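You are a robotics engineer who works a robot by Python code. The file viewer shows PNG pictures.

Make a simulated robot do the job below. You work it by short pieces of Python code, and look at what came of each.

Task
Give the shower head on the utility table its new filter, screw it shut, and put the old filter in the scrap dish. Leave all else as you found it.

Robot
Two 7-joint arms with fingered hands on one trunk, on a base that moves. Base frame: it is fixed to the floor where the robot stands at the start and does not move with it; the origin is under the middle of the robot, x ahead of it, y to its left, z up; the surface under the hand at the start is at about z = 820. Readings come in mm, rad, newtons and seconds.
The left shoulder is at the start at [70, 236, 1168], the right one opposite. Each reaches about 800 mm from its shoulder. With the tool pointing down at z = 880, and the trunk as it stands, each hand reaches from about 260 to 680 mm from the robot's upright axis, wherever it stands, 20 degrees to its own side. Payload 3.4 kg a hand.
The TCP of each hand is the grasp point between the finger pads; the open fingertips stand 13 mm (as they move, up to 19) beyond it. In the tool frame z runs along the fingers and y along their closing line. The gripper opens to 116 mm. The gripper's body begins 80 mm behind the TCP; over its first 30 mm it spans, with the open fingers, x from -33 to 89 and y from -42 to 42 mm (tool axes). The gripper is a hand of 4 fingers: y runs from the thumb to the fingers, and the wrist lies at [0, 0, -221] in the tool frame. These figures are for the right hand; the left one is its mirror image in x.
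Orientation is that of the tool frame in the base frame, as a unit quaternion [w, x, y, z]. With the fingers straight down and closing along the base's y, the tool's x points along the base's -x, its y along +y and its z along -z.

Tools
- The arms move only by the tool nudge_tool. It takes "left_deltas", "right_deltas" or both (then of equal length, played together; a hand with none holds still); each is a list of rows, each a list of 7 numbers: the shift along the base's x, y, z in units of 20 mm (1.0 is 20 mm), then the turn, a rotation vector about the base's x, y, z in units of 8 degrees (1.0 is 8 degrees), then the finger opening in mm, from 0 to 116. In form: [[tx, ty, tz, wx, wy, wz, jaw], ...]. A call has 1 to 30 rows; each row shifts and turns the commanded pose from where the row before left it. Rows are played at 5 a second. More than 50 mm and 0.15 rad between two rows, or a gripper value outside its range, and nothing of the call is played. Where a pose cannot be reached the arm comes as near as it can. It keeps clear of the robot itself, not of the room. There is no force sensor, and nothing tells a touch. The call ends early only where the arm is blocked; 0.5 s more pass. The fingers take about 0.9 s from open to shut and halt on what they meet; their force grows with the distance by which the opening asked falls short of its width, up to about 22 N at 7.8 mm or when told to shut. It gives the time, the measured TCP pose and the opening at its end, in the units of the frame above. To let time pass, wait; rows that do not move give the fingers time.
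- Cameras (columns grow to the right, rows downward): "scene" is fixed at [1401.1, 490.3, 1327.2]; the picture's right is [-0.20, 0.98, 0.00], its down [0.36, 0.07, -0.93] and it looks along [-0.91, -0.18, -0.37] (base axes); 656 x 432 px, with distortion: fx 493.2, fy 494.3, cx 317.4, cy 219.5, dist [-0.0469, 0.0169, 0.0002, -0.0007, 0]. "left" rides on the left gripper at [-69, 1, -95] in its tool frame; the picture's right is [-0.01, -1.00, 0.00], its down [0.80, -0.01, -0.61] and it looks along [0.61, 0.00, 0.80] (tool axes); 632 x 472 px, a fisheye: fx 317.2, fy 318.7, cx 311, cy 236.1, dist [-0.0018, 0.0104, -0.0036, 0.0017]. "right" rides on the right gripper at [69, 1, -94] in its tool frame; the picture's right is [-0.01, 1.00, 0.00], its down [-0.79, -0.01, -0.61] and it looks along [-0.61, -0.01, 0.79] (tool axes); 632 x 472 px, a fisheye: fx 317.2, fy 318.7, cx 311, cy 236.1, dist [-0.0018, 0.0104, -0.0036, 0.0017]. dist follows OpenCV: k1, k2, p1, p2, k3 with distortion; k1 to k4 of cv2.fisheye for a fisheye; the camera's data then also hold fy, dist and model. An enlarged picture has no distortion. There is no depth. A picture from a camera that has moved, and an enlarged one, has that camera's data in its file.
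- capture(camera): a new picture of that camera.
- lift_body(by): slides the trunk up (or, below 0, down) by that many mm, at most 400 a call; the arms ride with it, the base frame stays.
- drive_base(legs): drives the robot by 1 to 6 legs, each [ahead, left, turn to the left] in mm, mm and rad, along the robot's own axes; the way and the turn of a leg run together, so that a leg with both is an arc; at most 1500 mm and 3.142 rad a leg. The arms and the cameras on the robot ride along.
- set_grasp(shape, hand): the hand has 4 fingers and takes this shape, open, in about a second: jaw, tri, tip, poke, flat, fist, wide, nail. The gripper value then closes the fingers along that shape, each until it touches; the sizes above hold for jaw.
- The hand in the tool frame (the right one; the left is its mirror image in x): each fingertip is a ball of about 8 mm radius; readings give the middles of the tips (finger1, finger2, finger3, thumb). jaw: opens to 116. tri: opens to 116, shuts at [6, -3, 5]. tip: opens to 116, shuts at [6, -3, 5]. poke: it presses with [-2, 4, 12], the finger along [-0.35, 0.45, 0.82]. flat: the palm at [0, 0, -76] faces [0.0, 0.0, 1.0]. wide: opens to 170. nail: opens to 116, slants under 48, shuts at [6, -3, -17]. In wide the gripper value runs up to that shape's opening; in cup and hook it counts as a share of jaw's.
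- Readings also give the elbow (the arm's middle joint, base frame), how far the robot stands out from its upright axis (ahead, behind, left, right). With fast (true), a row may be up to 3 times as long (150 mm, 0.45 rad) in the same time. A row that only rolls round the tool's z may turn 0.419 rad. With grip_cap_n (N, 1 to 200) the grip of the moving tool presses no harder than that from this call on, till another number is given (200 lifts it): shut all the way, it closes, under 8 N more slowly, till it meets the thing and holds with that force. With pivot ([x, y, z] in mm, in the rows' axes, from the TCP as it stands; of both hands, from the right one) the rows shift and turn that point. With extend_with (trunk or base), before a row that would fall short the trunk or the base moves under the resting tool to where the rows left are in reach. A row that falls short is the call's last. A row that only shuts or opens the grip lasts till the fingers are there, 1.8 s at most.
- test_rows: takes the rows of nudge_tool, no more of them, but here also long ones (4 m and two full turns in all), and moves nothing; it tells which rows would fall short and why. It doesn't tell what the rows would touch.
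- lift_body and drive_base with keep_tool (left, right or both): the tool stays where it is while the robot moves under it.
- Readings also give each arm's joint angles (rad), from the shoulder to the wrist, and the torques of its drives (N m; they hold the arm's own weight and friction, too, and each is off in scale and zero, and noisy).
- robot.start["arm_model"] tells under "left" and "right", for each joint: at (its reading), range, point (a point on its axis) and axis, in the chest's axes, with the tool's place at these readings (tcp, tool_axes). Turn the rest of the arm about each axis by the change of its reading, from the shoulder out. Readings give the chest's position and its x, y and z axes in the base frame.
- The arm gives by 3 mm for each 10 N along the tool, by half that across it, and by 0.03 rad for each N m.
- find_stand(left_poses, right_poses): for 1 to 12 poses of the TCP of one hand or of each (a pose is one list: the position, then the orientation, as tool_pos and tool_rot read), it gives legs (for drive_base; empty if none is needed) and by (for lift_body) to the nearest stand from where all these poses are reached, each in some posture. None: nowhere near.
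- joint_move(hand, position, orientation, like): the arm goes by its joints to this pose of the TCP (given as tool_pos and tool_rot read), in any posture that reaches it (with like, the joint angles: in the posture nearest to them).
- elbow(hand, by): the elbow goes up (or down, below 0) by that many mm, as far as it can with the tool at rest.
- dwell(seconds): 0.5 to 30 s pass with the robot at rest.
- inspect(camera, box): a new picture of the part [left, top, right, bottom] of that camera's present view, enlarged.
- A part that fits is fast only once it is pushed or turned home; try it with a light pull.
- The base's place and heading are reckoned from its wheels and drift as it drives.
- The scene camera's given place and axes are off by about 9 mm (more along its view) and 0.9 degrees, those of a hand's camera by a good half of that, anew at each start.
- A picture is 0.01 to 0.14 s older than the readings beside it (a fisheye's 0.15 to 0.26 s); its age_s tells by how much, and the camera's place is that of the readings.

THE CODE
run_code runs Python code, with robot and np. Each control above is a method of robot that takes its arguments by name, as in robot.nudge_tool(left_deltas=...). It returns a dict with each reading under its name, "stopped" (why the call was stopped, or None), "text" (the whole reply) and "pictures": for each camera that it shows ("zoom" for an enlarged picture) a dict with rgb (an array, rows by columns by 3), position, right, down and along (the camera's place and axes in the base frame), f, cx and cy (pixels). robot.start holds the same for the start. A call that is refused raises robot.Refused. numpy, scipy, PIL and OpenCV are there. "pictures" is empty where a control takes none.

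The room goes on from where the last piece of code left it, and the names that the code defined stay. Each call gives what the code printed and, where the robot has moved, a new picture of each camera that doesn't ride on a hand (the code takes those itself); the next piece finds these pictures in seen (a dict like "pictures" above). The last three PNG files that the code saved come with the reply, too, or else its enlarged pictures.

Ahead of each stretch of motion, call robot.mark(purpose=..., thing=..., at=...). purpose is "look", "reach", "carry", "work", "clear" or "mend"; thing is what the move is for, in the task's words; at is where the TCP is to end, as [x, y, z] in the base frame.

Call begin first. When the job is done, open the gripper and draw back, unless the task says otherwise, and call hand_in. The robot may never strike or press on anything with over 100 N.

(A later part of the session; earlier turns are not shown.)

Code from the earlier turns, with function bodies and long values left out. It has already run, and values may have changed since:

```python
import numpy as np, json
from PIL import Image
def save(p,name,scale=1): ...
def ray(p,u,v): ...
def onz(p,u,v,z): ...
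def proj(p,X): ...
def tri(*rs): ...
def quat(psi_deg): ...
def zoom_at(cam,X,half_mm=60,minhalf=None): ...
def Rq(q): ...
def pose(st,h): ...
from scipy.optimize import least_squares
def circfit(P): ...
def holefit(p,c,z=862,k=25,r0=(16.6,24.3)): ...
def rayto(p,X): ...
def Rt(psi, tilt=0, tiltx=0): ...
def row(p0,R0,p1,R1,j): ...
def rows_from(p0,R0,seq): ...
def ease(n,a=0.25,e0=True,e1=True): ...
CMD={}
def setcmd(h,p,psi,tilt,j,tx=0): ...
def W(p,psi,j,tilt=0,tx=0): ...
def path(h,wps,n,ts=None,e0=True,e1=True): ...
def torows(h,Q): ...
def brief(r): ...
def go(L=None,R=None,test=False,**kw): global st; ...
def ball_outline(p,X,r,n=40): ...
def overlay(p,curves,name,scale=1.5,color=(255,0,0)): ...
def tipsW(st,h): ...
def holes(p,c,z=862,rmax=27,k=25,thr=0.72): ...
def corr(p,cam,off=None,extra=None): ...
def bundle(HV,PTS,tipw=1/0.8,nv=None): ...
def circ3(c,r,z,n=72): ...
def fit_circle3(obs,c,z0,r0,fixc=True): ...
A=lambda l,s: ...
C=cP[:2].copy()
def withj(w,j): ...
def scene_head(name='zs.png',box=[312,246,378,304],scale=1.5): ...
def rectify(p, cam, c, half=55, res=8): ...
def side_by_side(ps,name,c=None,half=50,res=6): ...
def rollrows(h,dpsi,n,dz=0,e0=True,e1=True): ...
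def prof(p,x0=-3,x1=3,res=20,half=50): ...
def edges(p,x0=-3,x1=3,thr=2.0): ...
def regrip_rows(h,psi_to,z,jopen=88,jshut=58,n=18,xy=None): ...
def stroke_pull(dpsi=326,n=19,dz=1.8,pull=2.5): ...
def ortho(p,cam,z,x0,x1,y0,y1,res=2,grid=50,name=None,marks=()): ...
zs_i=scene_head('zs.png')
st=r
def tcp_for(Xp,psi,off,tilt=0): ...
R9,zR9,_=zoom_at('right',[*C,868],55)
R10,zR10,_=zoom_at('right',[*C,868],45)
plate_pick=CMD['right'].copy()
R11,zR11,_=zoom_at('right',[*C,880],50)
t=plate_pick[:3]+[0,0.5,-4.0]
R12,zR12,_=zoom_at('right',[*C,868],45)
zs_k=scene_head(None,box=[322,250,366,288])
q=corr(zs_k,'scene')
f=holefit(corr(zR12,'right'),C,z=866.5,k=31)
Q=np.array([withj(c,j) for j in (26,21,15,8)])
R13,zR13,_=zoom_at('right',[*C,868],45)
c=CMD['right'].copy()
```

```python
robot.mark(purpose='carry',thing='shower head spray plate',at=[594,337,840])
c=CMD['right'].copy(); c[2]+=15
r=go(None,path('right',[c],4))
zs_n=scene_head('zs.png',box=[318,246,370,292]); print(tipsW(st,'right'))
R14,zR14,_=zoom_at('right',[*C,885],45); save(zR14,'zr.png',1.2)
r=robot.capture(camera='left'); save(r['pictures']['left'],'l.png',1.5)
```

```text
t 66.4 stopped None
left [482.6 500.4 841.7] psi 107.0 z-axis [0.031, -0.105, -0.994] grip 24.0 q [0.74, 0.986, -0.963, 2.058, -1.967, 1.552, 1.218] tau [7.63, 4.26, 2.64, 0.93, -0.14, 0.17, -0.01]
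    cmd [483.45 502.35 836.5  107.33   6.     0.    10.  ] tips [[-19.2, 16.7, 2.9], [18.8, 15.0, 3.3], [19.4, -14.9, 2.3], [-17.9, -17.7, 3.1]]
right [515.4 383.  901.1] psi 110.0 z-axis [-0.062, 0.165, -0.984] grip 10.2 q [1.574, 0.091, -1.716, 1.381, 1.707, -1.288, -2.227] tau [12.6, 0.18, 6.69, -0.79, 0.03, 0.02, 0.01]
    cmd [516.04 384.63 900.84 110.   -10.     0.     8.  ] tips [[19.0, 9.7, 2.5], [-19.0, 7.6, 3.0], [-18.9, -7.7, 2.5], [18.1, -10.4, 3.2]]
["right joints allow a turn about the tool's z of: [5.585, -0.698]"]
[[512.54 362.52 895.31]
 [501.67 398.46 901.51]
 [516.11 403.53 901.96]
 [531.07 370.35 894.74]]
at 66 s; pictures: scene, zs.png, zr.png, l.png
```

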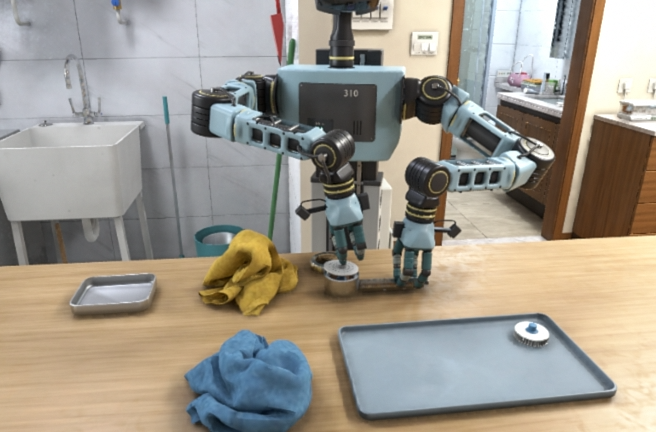

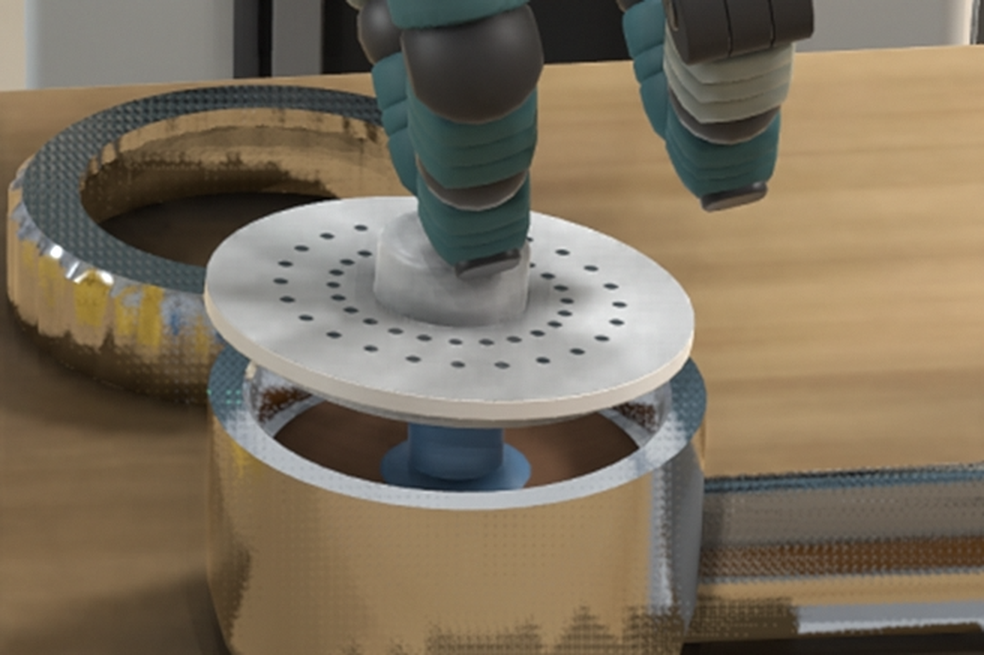

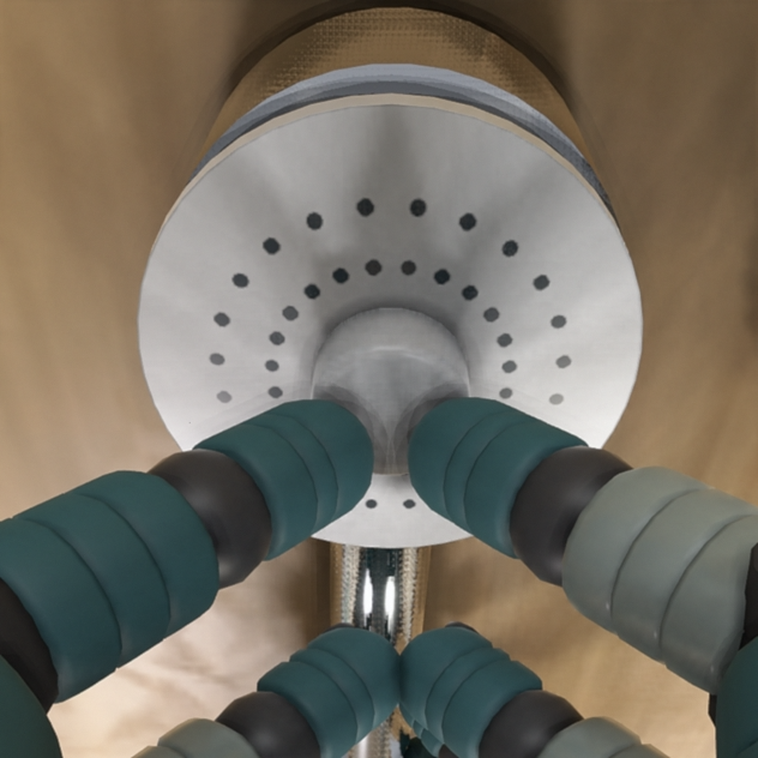

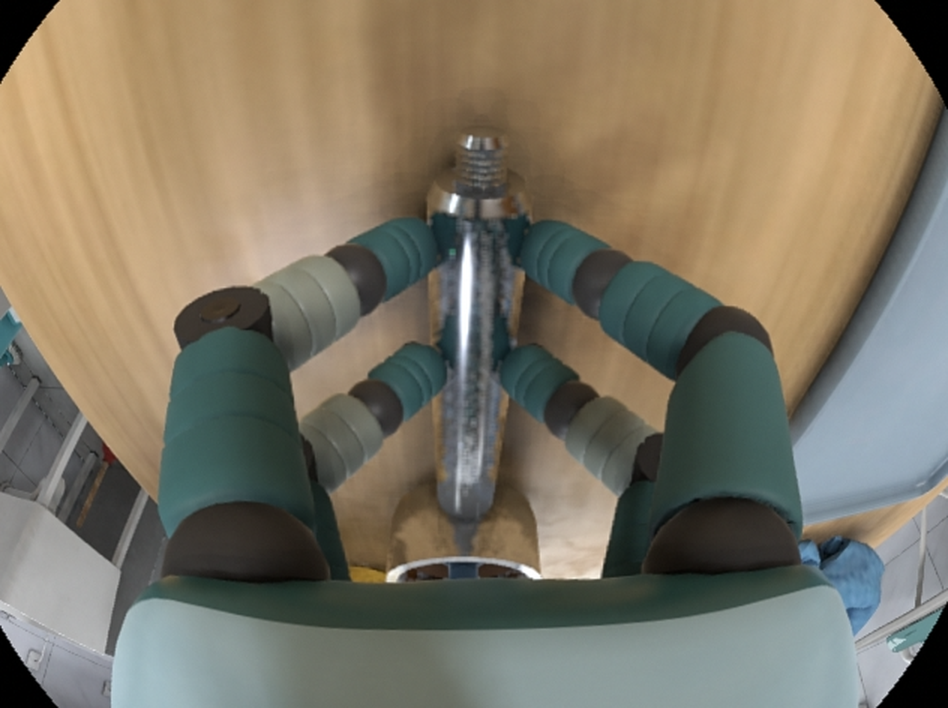

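```python
r=robot.dwell(seconds=0.5); st=r; brief(r)
zs_o=scene_head('zs.png',box=[318,246,370,292])
R15,zR15,_=zoom_at('right',[*C,866],45); save(zR15,'zr.png',1.2)
f=holefit(corr(zR15,'right'),[522,366],z=866.5,k=31); print(f[:4])
```

```text
t 66.9 stopped None
left [482.6 500.4 841.8] psi 107.1 z-axis [0.032, -0.105, -0.994] grip 23.6 q [0.74, 0.986, -0.963, 2.059, -1.967, 1.55, 1.218] tau [7.22, 4.81, 2.68, 0.86, -0.1, 0.16, 0.0]
    cmd [483.45 502.35 836.5  107.33   6.     0.    10.  ] tips [[-18.2, 17.0, 3.4], [18.8, 15.0, 3.3], [19.4, -14.9, 2.3], [-17.9, -17.7, 3.1]]
right [515.3 383.1 901. ] psi 110.0 z-axis [-0.062, 0.165, -0.984] grip 7.5 q [1.574, 0.091, -1.716, 1.381, 1.707, -1.288, -2.229] tau [12.53, -0.13, 7.09, -0.59, 0.01, 0.02, 0.01]
    cmd [516.04 384.63 900.84 110.   -10.     0.     8.  ] tips [[19.0, 12.2, 3.4], [-19.1, 11.0, 4.0], [-19.4, -10.9, 4.1], [18.2, -11.5, 4.9]]
(array([521.04, 367.49,   1.02]), 34, 42, 0.24130521654715123)
at 67 s; pictures: scene, zs.png, zr.png
```

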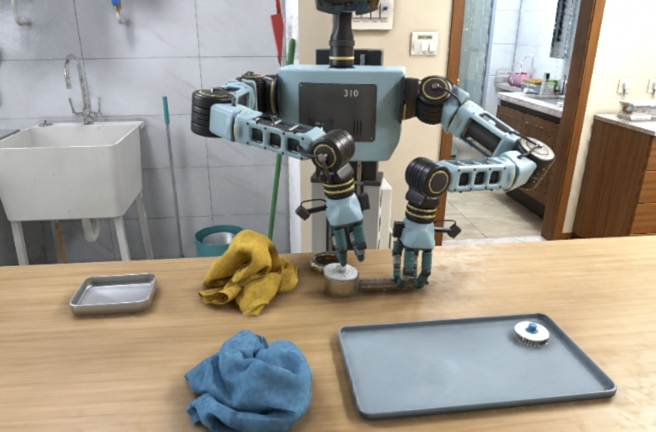

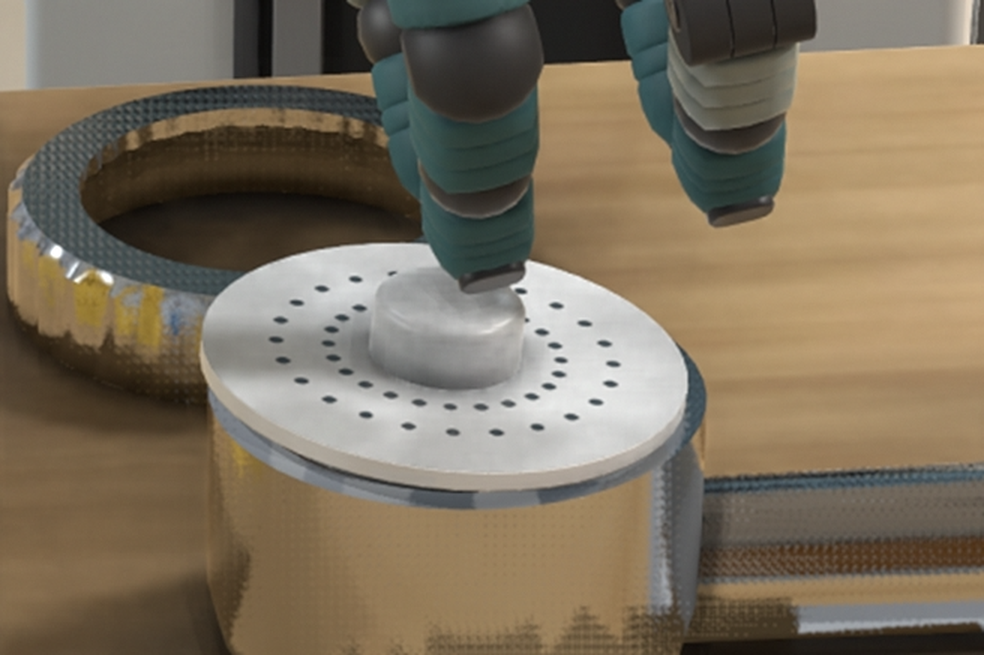

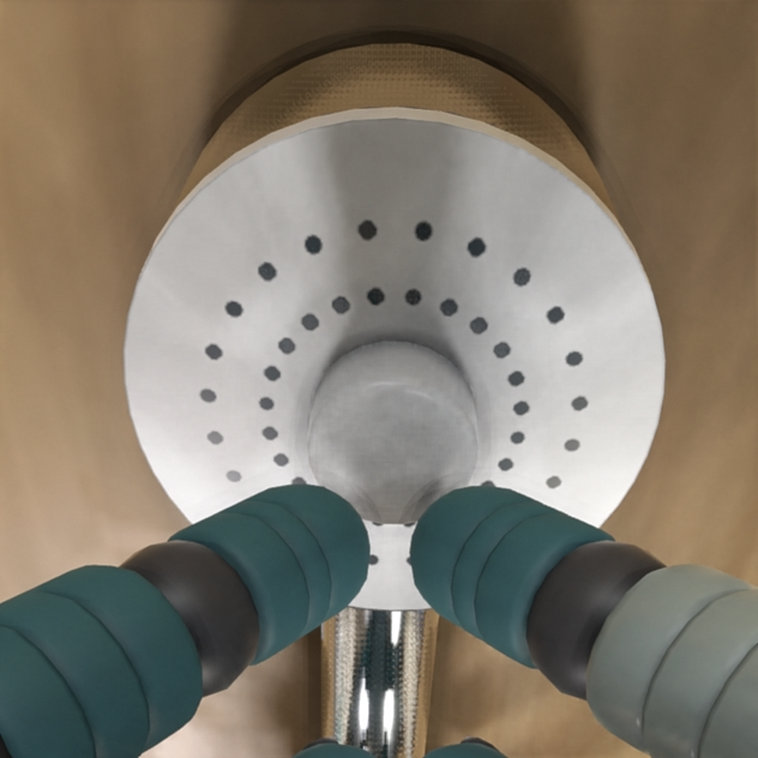

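```python
robot.mark(purpose='mend',thing='shower head spray plate',at=[515,384,876])
r=robot.set_grasp(shape='nail',hand='right'); st=r; CMD['right'][6]=116; brief(r)
def fit_plate(obs,c0,r0=(16.83,24.34)):
    # obs: list of (picture(corrected), uv holes); fits centre and tilt of the plate
    def res(x):
        n=np.array([x[3],x[4],1.]); n/=np.linalg.norm(n); out=[]
        for q,uv in obs:
            D=((uv[:,0:1]-q['cx'])/q['f'])*q['right']+((uv[:,1:2]-q['cy'])/q['f'])*q['down']+q['along']
            s=((x[:3]-q['position'])@n)/(D@n); d=np.linalg.norm(q['position']+D*s[:,None]-x[:3],axis=1)
            out.append(np.where(d<20.5,d-r0[0],d-r0[1]))
        return np.concatenate(out)
    s=least_squares(res,[*c0,0,0],loss='cauchy',f_scale=0.2,x_scale=[1,1,1,.02,.02]); return s.x[:3],np.degrees(s.x[3:]),np.std(s.fun)
fo=holefit(corr(zs_o,'scene'),[519,366],z=866.5,k=19); print(fo[:4])
uvr=holes(corr(zR15,'right'),np.array([521,367.]),866.5,27,31)
print(fit_plate([(corr(zR15,'right'),f[4])],[521,366,868]))
t=tcp_for([521.5,365.3,893],110,[19,0,4],0)
r=go(None,path('right',[W(t+[0.5,1,0],110,32,0)],6))
R16,zR16,_=zoom_at('right',[*C,875],45); save(zR16,'zr.png',1.2); save(R16,'r.png',1.5)
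zs_p=scene_head('zs.png',box=[314,236,374,292]); print(tipsW(st,'right'))
```

```text
t 67.8 stopped None
left [482.6 500.4 841.8] psi 107.1 z-axis [0.034, -0.105, -0.994] grip 23.5 q [0.74, 0.986, -0.963, 2.059, -1.967, 1.55, 1.218] tau [6.9, 5.58, 2.43, 1.0, -0.03, 0.08, -0.03]
    cmd [483.45 502.35 836.5  107.33   6.     0.    10.  ] tips [[-18.2, 17.0, 3.4], [18.8, 15.0, 3.3], [19.4, -14.9, 2.3], [-17.9, -17.7, 3.1]]
right [515.3 383.2 901. ] psi 110.0 z-axis [-0.062, 0.165, -0.984] grip 113.8 q [1.574, 0.091, -1.716, 1.381, 1.707, -1.288, -2.229] tau [12.55, 0.03, 6.56, -0.21, 0.02, 0.0, 0.02]
    cmd [516.04 384.63 900.84 110.   -10.     0.   116.  ] tips [[19.5, 63.9, 5.0], [-18.8, 64.0, 4.9], [-19.4, -64.4, 4.6], [16.9, -65.7, 5.6]]
(array([518.14, 365.11,   1.  ]), 10, 39, 0.2379459279412202)
(array([521.65, 365.77, 869.94]), array([-0.52,  3.33]), np.float64(0.10998880296102795))
t 69.6 stopped None
left [482.6 500.4 841.8] psi 107.1 z-axis [0.034, -0.105, -0.994] grip 23.5 q [0.74, 0.986, -0.963, 2.059, -1.967, 1.55, 1.218] tau [7.04, 5.25, 2.53, 1.06, -0.06, 0.12, -0.02]
    cmd [483.45 502.35 836.5  107.33   6.     0.    10.  ] tips [[-18.2, 17.0, 3.4], [18.8, 15.0, 3.3], [19.4, -14.9, 2.3], [-17.9, -17.7, 3.1]]
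right [514.6 383.2 898. ] psi 110.0 z-axis [-0.0, 0.003, -1.0] grip 38.6 q [1.614, -0.03, -1.768, 1.311, 1.663, -1.388, -2.166] tau [12.42, 0.24, 6.37, -0.27, -0.1, -0.06, -0.02]
    cmd [515.5  384.15 897.   110.     0.     0.    32.  ] tips [[18.8, 25.5, -16.4], [-18.7, 26.1, -16.5], [-18.9, -25.2, -15.3], [18.1, -25.4, -16.5]]
["right joints allow a turn about the tool's z of: [5.236, -0.698]"]
[[497.05 356.78 914.34]
 [483.69 391.83 914.54]
 [531.85 409.52 913.36]
 [544.66 374.81 914.46]]
at 70 s; pictures: scene, zr.png, r.png, zs.png
```

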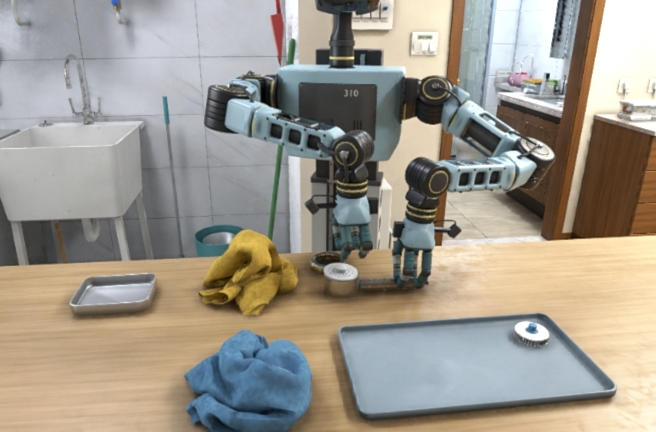

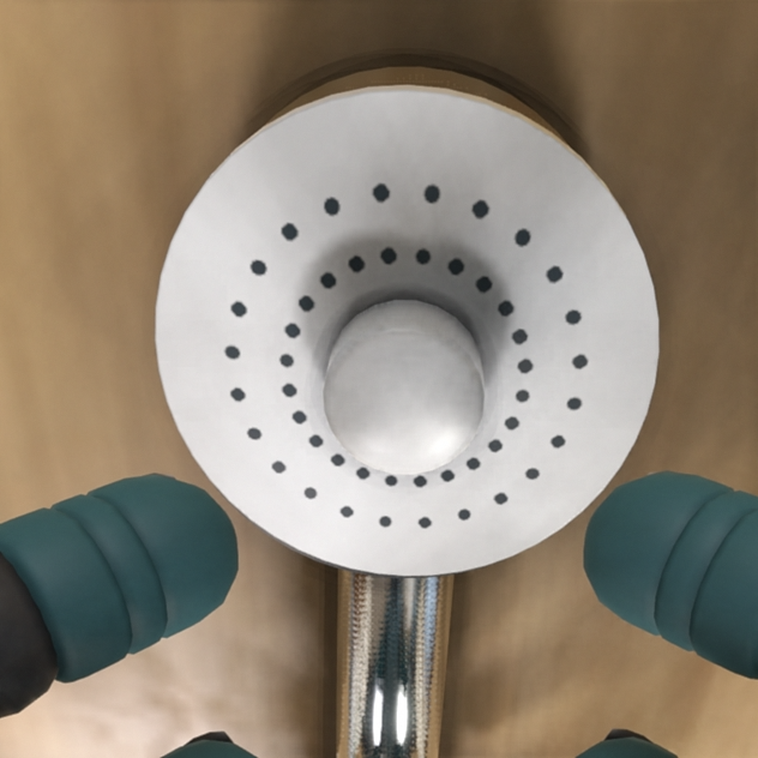

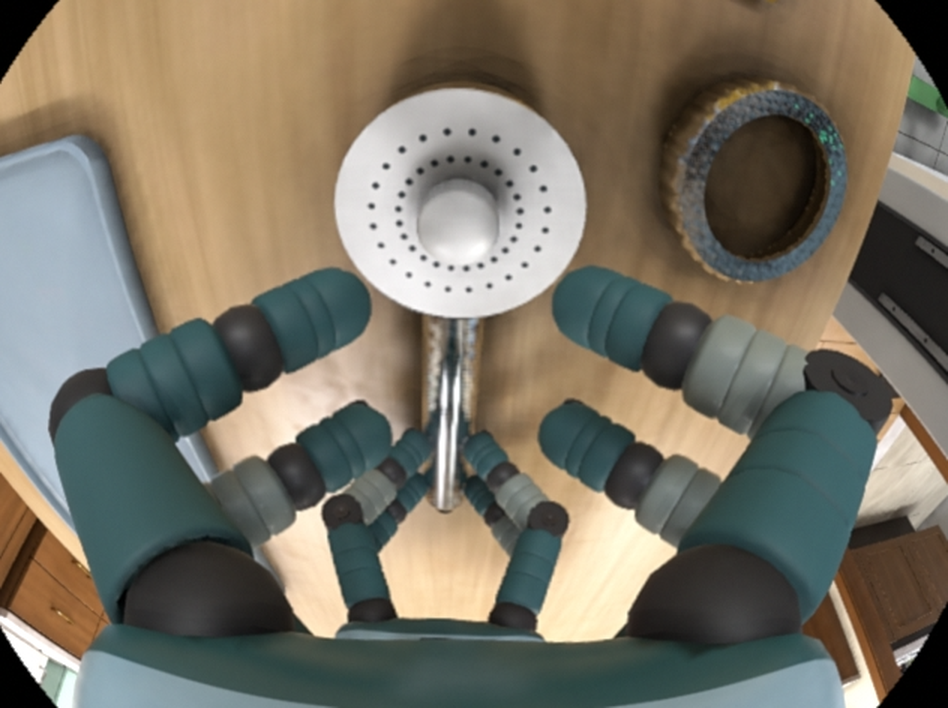

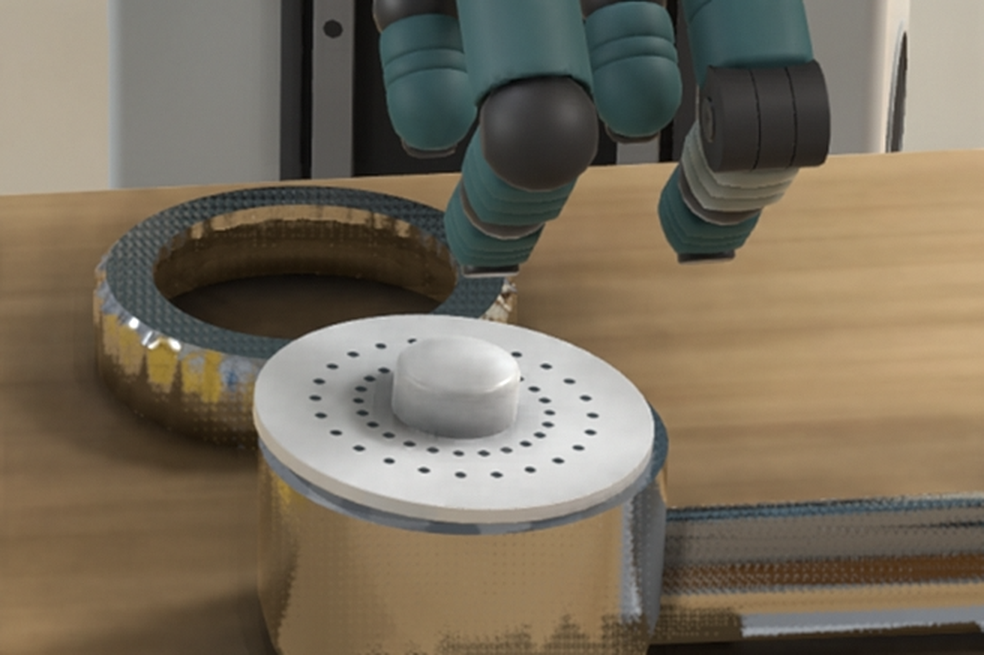

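```python
T=tipsW(st,'right')
ims=[]
for i in (1,2):
    _,z,_=zoom_at('right',T[i]-[0,0,4],20); q=corr(z,'right'); ims.append(overlay(q,[ball_outline(q,T[i],8)],None,0.9))
big=Image.new('RGB',(ims[0].width*2,ims[0].height)); big.paste(ims[0],(0,0)); big.paste(ims[1],(ims[0].width,0)); big.save('nails.png')
z=robot.inspect(camera='scene',box=[334,234,366,262])['pictures']['zoom']; q=corr(z,'scene'); zs_nail=z
overlay(q,[ball_outline(q,X,8) for X in T],'zs.png',1.6)
print({k:v for k,v in z.items() if k!='rgb'})
```

```text
{'position': array([1401.1,  490.3, 1327.2]), 'right': array([-0.2 ,  0.98,  0.  ]), 'down': array([ 0.36,  0.07, -0.93]), 'along': array([-0.91, -0.18, -0.37]), 'f': 7421.6, 'cx': -162.8, 'cy': -209.8, 'age_s': 0.06}
at 70 s; pictures: nails.png, zs.png
```

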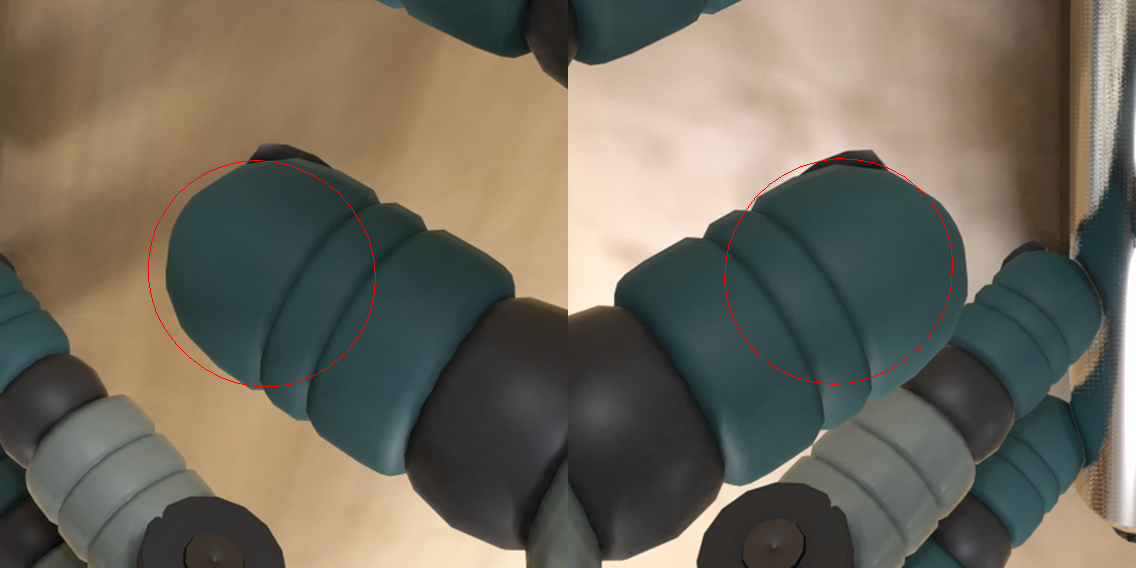

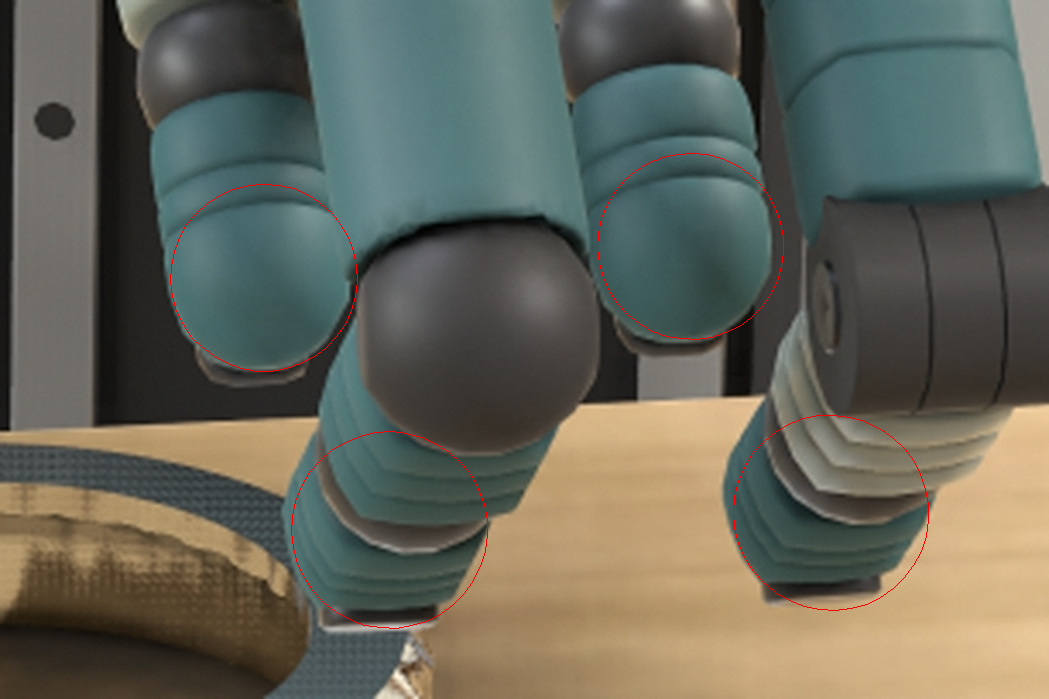

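```python
def get_holes(p,cam,c,k=27,nit=2,tilt=(0,0)):
    q=corr(p,cam); uv=holes(q,np.array(c[:2]),c[2],28.5,k)
    return q,uv
def fit_plate2(obs,c0,r0=(16.83,24.34),t0=(0,0),fixtilt=False):
    def res(x,obs):
        n=np.array([x[3],x[4],1.]) if not fixtilt else np.array([0,0,1.]); n/=np.linalg.norm(n); out=[]
        for q,uv in obs:
            D=((uv[:,0:1]-q['cx'])/q['f'])*q['right']+((uv[:,1:2]-q['cy'])/q['f'])*q['down']+q['along']
            s=((x[:3]-q['position'])@n)/(D@n); d=np.linalg.norm(q['position']+D*s[:,None]-x[:3],axis=1)
            out.append(np.where(d<20.5,d-r0[0],d-r0[1]))
        return np.concatenate(out)
    x=np.r_[c0,np.radians(t0)]
    for fs in (2,0.5,0.15):
        s=least_squares(res,x,args=(obs,),loss='cauchy',f_scale=fs,x_scale=[1,1,1,.02,.02]); x=s.x
    g=np.abs(s.fun)<0.4
    return x[:3],np.degrees(x[3:]),int(g.sum()),len(g),float(s.fun[g].std())
def pnp_plate(q,uv,c,tilt):
    # uses the holes' angular order too: 24 holes a ring
    n=np.array([*np.radians(tilt),1.]); n/=np.linalg.norm(n)
    def frame(n):
        a=np.cross([0,1,0],n); a/=np.linalg.norm(a); return a,np.cross(n,a)
    a,b=frame(n)
    D=((uv[:,0:1]-q['cx'])/q['f'])*q['right']+((uv[:,1:2]-q['cy'])/q['f'])*q['down']+q['along']
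    X=q['position']+D*(((c-q['position'])@n)/(D@n))[:,None]-c
    rr=np.linalg.norm(X,axis=1); th=np.arctan2(X@b,X@a)
    R_=np.where(rr<20.5,16.83,24.34); g=np.abs(rr-R_)<0.6
    ph=np.angle(np.exp(24j*th[g]).sum())/24; kk=np.round((th-ph)/np.radians(15))*np.radians(15)
    def res(x):
        n=np.array([x[3],x[4],1.]); n/=np.linalg.norm(n); a,b=frame(n)
        P=x[:3]+R_[g,None]*(np.cos(kk[g]+x[5])[:,None]*a+np.sin(kk[g]+x[5])[:,None]*b)
        return (proj(q,P)-uv[g]).ravel()
    s=least_squares(res,[*c,*np.radians(tilt),ph],loss='soft_l1',x_scale=[1,1,1,.02,.02,.02])
    return s.x[:3],np.degrees(s.x[3:]),float(np.std(s.fun))
def plate_pose(p,cam,c0,k=27):
    q,uv=get_holes(p,cam,c0,k); f=fit_plate2([(q,uv)],c0); return pnp_plate(q,uv,f[0],f[1])+(f[2],f[3])
for z in (zR9,zR12,zR15,zR16): print(plate_pose(z,'right',[521.5,365.8,868],31))
for z in (zs_i,zs_o,zs_p): print(plate_pose(z,'scene',[522,366,868],19))
print(pose(st,'right')[0],CMD['right'])
```

```text
(array([520.95, 366.51, 866.47]), array([0.06, 0.05, 1.45]), 0.37937128958923805, 45, 48)
(array([521.88, 366.3 , 865.69]), array([-0.04,  0.11, -2.64]), 0.6501956748881095, 33, 40)
(array([521.68, 365.6 , 869.91]), array([-0.69,  4.84, -3.81]), 0.7339306365625985, 36, 42)
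(array([520.73, 365.43, 868.57]), array([ 0.36,  4.26, -3.93]), 0.5101877864438653, 44, 47)
(array([521.5 , 367.04, 865.47]), array([-0.  , -0.01,  1.92]), 0.16523193231783256, 37, 38)
(array([521.03, 364.61, 868.12]), array([-0.74,  4.65, -3.31]), 0.2413460857063526, 40, 42)
(array([520.33, 364.55, 867.54]), array([ 0.28,  4.27, -3.33]), 0.1922762395120528, 40, 42)
[514.6 383.2 898. ] [515.5  384.15 897.   110.     0.     0.    32.  ]
at 70 s; pictures: none, as the robot has not moved
```

```python
r=robot.set_grasp(shape='jaw',hand='right'); st=r; CMD['right'][6]=116
t=np.array([521.5,366.6,870.6])
Q=path('right',[W(t+[0,1,14],110,88,3.5,-1.5),W(t,110,76,4,-1.7)],7,ts=[0,4,7])
r=go(None,Q)
R17,zR17,_=zoom_at('right',[*C,868],52); save(zR17,'zr.png',1.2)
zs_q=scene_head('zs.png',box=[314,246,374,298]); T=tipsW(st,'right'); print(T)
pp=plate_pose(zR17,'right',[521,365.5,868.5],31); print(pp)
n=np.array([*np.radians(pp[1][:2]),1]); print('tips above plate top',(T-pp[0])@n,'radial',np.linalg.norm((T-pp[0])[:,:2],axis=1))
p_,R_=pose(st,'right'); print('plate in tool',R_.inv().apply(pp[0]-p_))
print(plate_pose(zs_q,'scene',[521,365,868],19))
```

```text
t 72.7 stopped None
left [482.8 500.3 841.8] psi 107.1 z-axis [0.034, -0.105, -0.994] grip 23.5 q [0.735, 0.984, -0.967, 2.054, -1.974, 1.543, 1.215] tau [7.82, 5.57, 2.82, 0.76, -0.22, 0.15, 0.0]
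    cmd [483.45 502.35 836.5  107.33   6.     0.    10.  ] tips [[-18.2, 17.0, 3.4], [18.8, 15.0, 3.3], [19.4, -14.9, 2.3], [-19.4, -18.7, 2.3]]
right [520.8 364.1 871.4] psi 109.9 z-axis [-0.001, -0.075, -0.997] grip 74.9 q [1.576, -0.054, -1.827, 1.257, 1.637, -1.4, -2.19] tau [12.31, 0.11, 6.5, -0.94, -0.13, -0.17, -0.02]
    cmd [521.5 366.6 870.6 110.    4.   -1.7  76. ] tips [[19.9, 45.3, 5.6], [-19.2, 45.3, 5.1], [-19.1, -44.7, 5.0], [18.8, -46.1, 4.9]]
["right joints allow a turn about the tool's z of: [5.236, -0.698]"]
[[484.96 329.66 868.41]
 [471.66 366.36 866.18]
 [556.33 396.8  863.89]
 [570.54 361.74 866.6 ]]
(array([521.83, 365.8 , 869.51]), array([-0.62,  3.62, -3.88]), 0.49003100653652293, 42, 49)
tips above plate top [-2.99 -2.76 -4.03 -3.69] radial [51.63 50.17 46.38 48.87]
plate in tool [-1.37 -1.6   1.76]
(array([523.17, 365.84, 868.64]), array([ 0.01,  3.76, -3.29]), 0.5422884974861865, 25, 28)
at 73 s; pictures: scene, zr.png, zs.png
```

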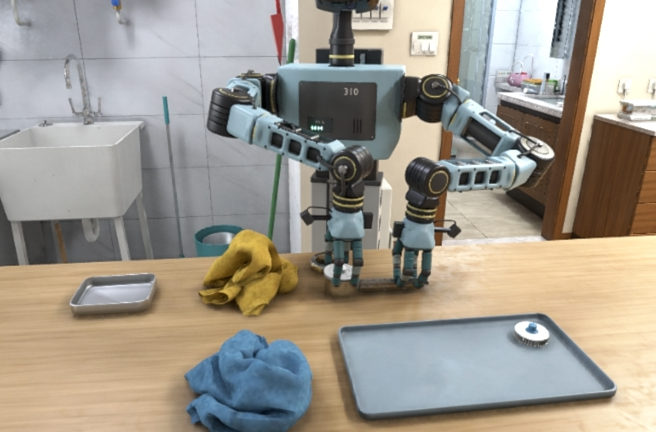

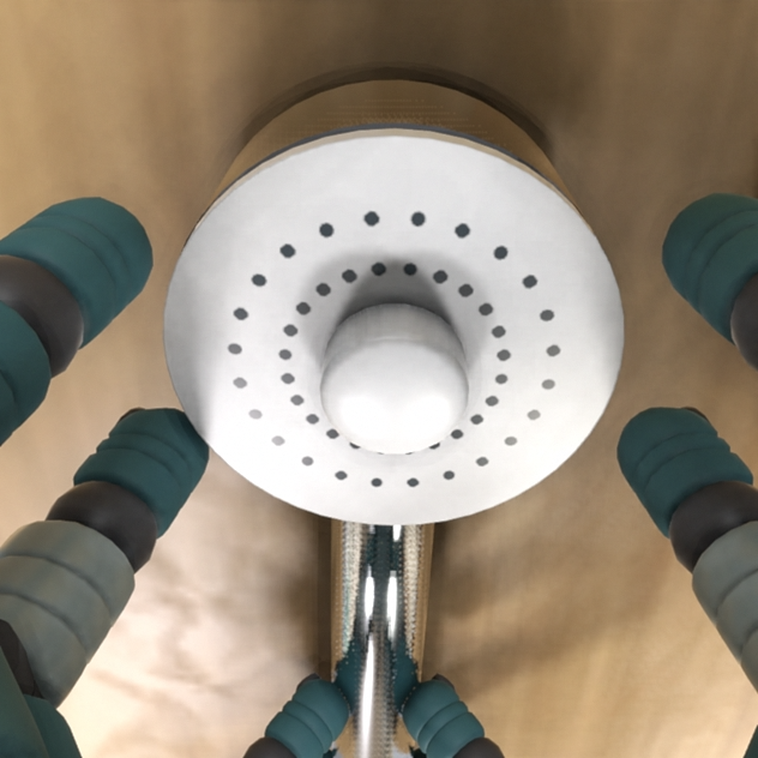

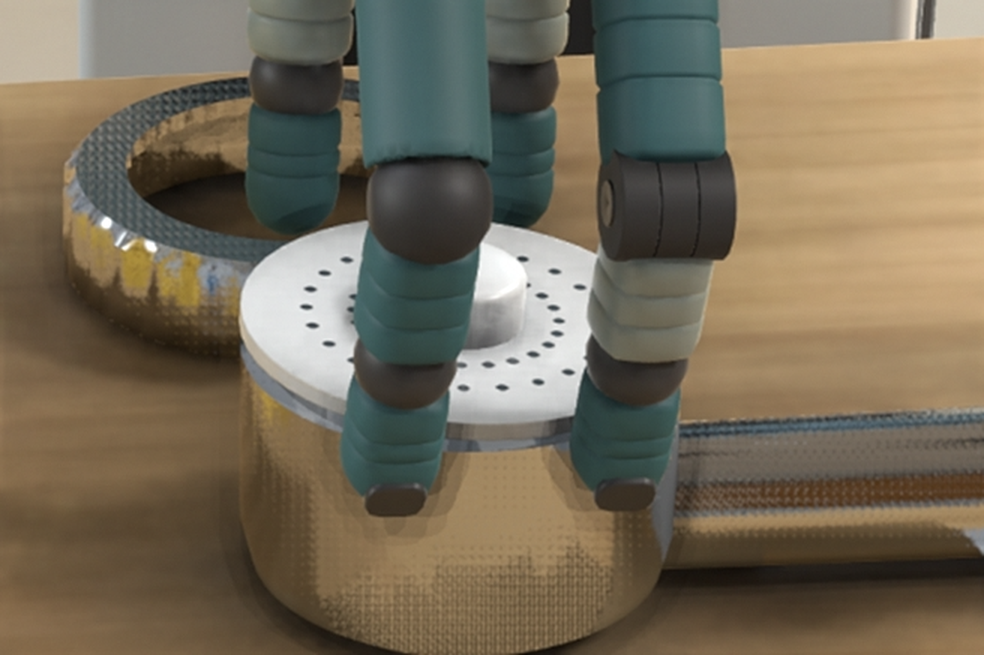

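```python
c=CMD['right'].copy(); c[:3]+=R_.apply([-1.2,-1.6,-1.5]); c[4]=3.6
Q=np.array([withj(c,j) for j in (72,68,64,60,54,50)])
r=go(None,Q,grip_cap_n=8)
def look_plate(c0,name='zr.png',k=31,half=52):
    Rr,zr,_=zoom_at('right',c0,half)
    if name: save(zr,name,1.2)
    pp=plate_pose(zr,'right',c0,k); T=tipsW(st,'right'); n=np.array([*np.radians(pp[1][:2]),1]); p_,R_=pose(st,'right')
    print('plate',pp); print('tips above plate top',(T-pp[0])@n,'radial',np.linalg.norm((T-pp[0])[:,:2],axis=1),'plate in tool',R_.inv().apply(pp[0]-p_))
    return pp
pp=look_plate([521.5,365.7,869])
zs_q=scene_head('zs.png',box=[314,246,374,298])
```

```text
t 74.5 stopped None
left [482.8 500.3 841.6] psi 107.1 z-axis [0.034, -0.105, -0.994] grip 24.5 q [0.735, 0.984, -0.969, 2.054, -1.974, 1.543, 1.215] tau [8.47, 5.07, 2.81, 0.49, -0.23, 0.32, 0.0]
    cmd [483.45 502.35 836.5  107.33   6.     0.    10.  ] tips [[-18.2, 17.0, 3.4], [18.8, 15.0, 3.3], [19.4, -14.9, 2.3], [-19.4, -18.7, 2.3]]
right [520.6 366.6 873.9] psi 110.1 z-axis [-0.004, -0.065, -0.998] grip 56.5 q [1.578, -0.054, -1.82, 1.251, 1.641, -1.4, -2.196] tau [11.47, 0.15, 5.23, -0.44, 0.07, -0.47, -0.02]
    cmd [522.6  368.38 871.97 110.     3.6   -1.7   50.  ] tips [[18.9, 36.4, 3.8], [-18.9, 34.7, 4.2], [-18.7, -36.2, 5.0], [19.2, -37.2, 5.0]]
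["right joints allow a turn about the tool's z of: [5.236, -0.698]"]
plate (array([520.43, 366.47, 869.38]), array([ 0.2 ,  3.7 , -3.83]), 0.4686080579793589, 44, 52)
tips above plate top [ 0.77  0.35 -0.52 -0.5 ] radial [40.94 39.34 40.65 42.04] plate in tool [-0.21  0.09  4.52]
at 75 s; pictures: scene, zr.png, zs.png
```

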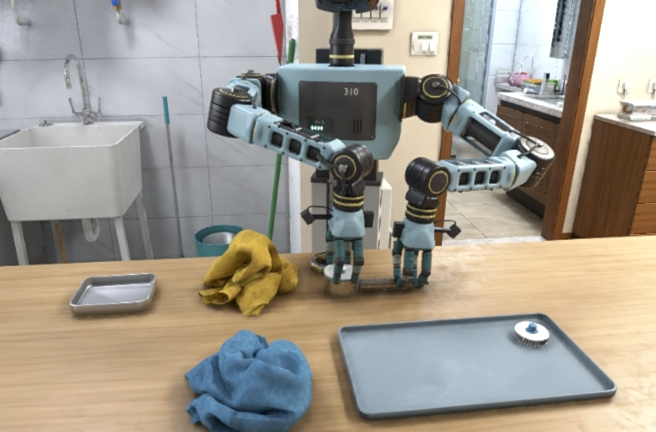

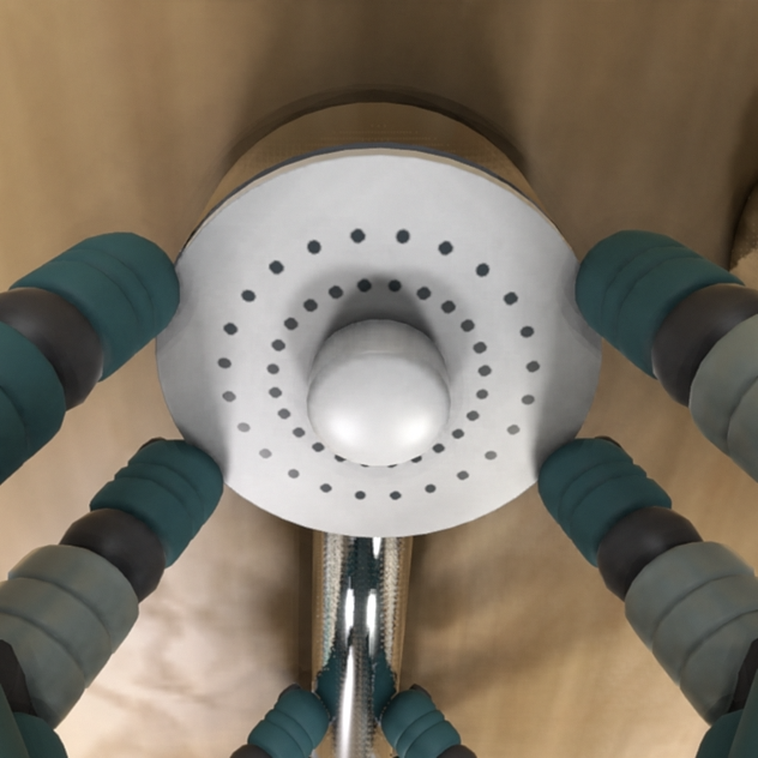

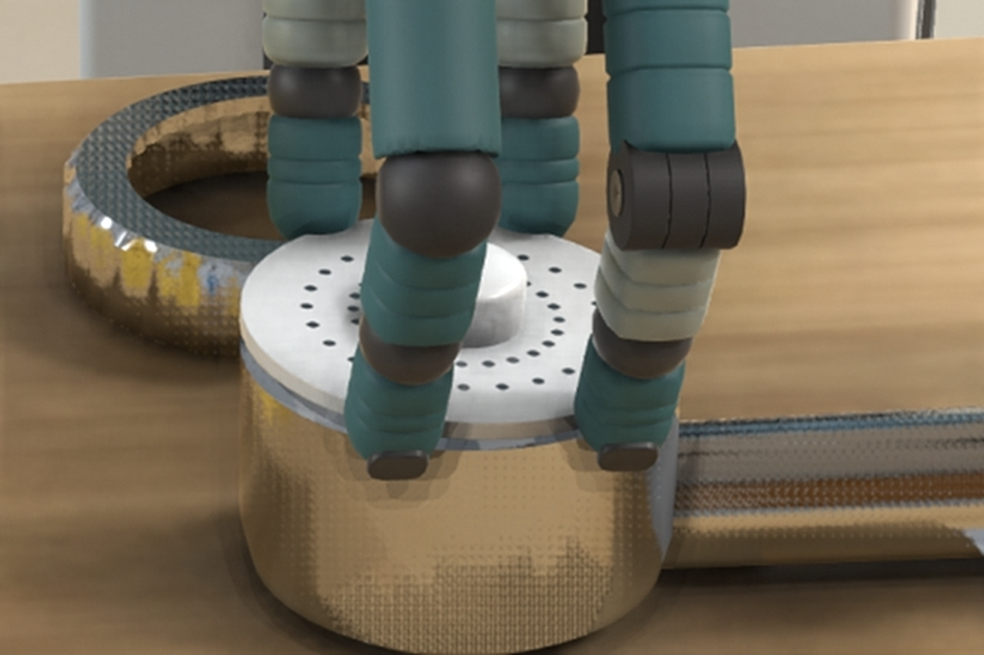

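```python
c=CMD['right'].copy(); c0=c.copy(); c[:3]+=R_.apply([0,0,1.3])
Q=np.array([withj(c0,65),withj(c,65),withj(c,64),withj(c,60),withj(c,55),withj(c,50)])
r=go(None,Q,grip_cap_n=7)
pp=look_plate([521.5,365.7,869])
zs_r=scene_head('zs.png',box=[314,246,374,298])
```

```text
t 76.9 stopped None
left [482.8 500.2 841.7] psi 107.0 z-axis [0.034, -0.105, -0.994] grip 24.4 q [0.735, 0.984, -0.967, 2.054, -1.974, 1.543, 1.215] tau [7.78, 5.25, 2.97, 0.75, -0.23, 0.24, 0.03]
    cmd [483.45 502.35 836.5  107.33   6.     0.    10.  ] tips [[-18.2, 17.0, 3.4], [18.8, 15.0, 3.3], [19.4, -14.9, 2.3], [-19.4, -18.7, 2.3]]
right [521.4 366.1 870. ] psi 110.1 z-axis [-0.004, -0.065, -0.998] grip 56.8 q [1.571, -0.056, -1.824, 1.246, 1.637, -1.396, -2.197] tau [11.79, 0.64, 6.0, -0.18, -0.02, -0.34, -0.03]
    cmd [522.6  368.28 870.67 110.     3.6   -1.7   50.  ] tips [[19.3, 35.8, 5.9], [-18.9, 34.7, 4.2], [-18.7, -36.2, 5.0], [19.1, -36.2, 3.9]]
["right joints allow a turn about the tool's z of: [5.236, -0.698]"]
plate (array([521.56, 365.6 , 869.38]), array([ 0.36,  3.85, -4.27]), 0.5917513758962133, 40, 48)
tips above plate top [-5.37 -3.63 -4.25 -3.19] radial [40.66 39.73 40.69 40.72] plate in tool [ 0.48 -0.    0.65]
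at 77 s; pictures: scene, zr.png, zs.png
```

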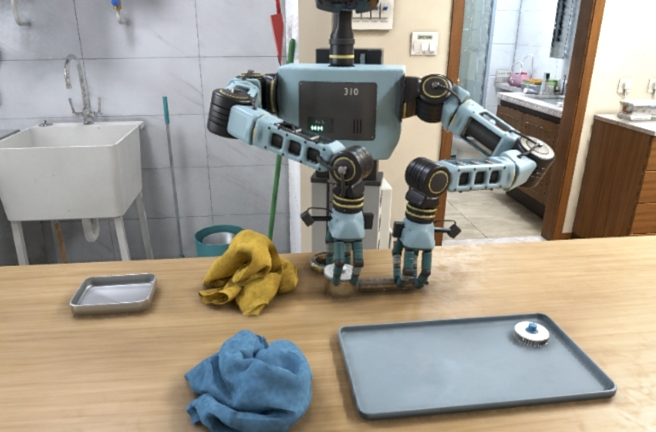

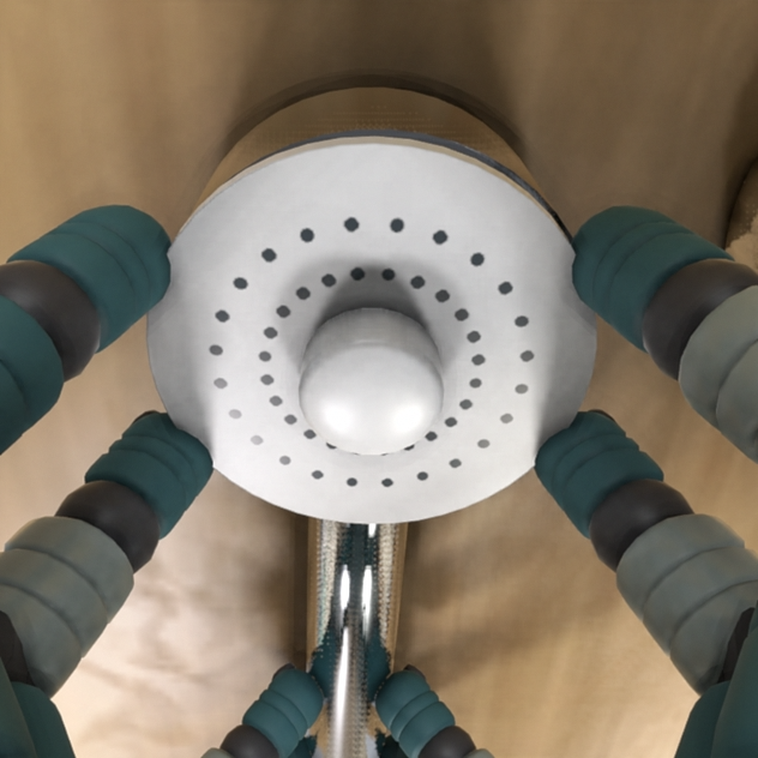

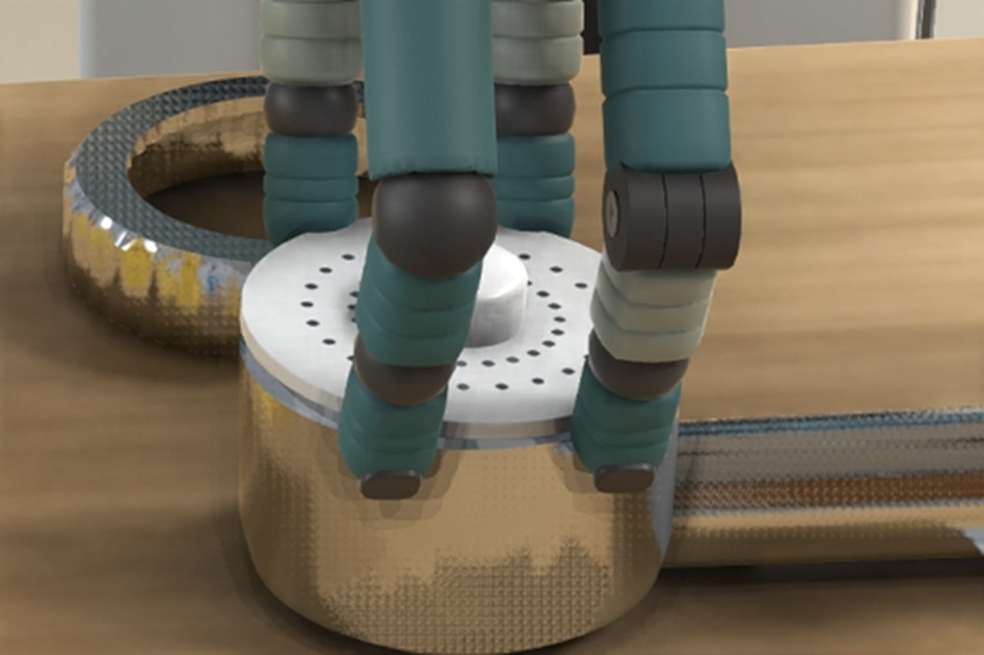

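```python
robot.mark(purpose='carry',thing='shower head spray plate',at=[604,316,835])
c=CMD['right'].copy(); c[2]+=22; c[4]=2; c[5]=-1
r=go(None,path('right',[c],5))
pp=look_plate([521.5,365.7,891])
zs_r=scene_head('zs.png',box=[314,236,374,298])
B_=np.array([604,316.])
wps=[W([550,350,897],110,50,0,0),W([B_[0]-4,B_[1]+3,878],110,50),W([B_[0]+1,B_[1]+1.5,838],110,50)]
QR=path('right',wps,12,ts=[0,3,7,12]); go(None,QR,test=True)
```

```text
t 78.5 stopped None
left [482.8 500.2 841.7] psi 107.1 z-axis [0.034, -0.105, -0.994] grip 24.4 q [0.735, 0.984, -0.967, 2.054, -1.974, 1.543, 1.215] tau [7.91, 5.33, 2.79, 0.88, -0.18, 0.19, 0.03]
    cmd [483.45 502.35 836.5  107.33   6.     0.    10.  ] tips [[-18.2, 17.0, 3.4], [18.8, 15.0, 3.3], [19.4, -14.9, 2.3], [-19.4, -18.7, 2.3]]
right [521.2 366.2 893.9] psi 109.8 z-axis [-0.004, -0.041, -0.999] grip 56.5 q [1.602, -0.021, -1.782, 1.29, 1.653, -1.415, -2.192] tau [12.04, 0.59, 6.7, -0.82, -0.08, -0.07, -0.03]
    cmd [522.6  368.28 892.67 110.     2.    -1.    50.  ] tips [[19.3, 35.8, 5.9], [-18.9, 34.7, 4.2], [-18.7, -36.2, 5.0], [19.1, -36.2, 3.9]]
["right joints allow a turn about the tool's z of: [5.236, -0.698]"]
plate (array([521.81, 363.71, 891.63]), array([ 0.34,  2.4 , -4.24]), 0.6250631527214588, 42, 50)
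tips above plate top [-3.6  -1.89 -2.56 -1.47] radial [39.45 40.54 42.02 40.05] plate in tool [2.46 0.23 2.37]
right_deltas 12 max step mm 22.1 rad 0.015
every row is in reach
right fingertips at the last pose, as now bent (base frame): [[577.0, 285.0, 835.0], [564.0, 321.0, 835.0], [631.0, 346.0, 834.0], [645.0, 310.0, 835.0]]
at 79 s; pictures: scene, zr.png, zs.png
```

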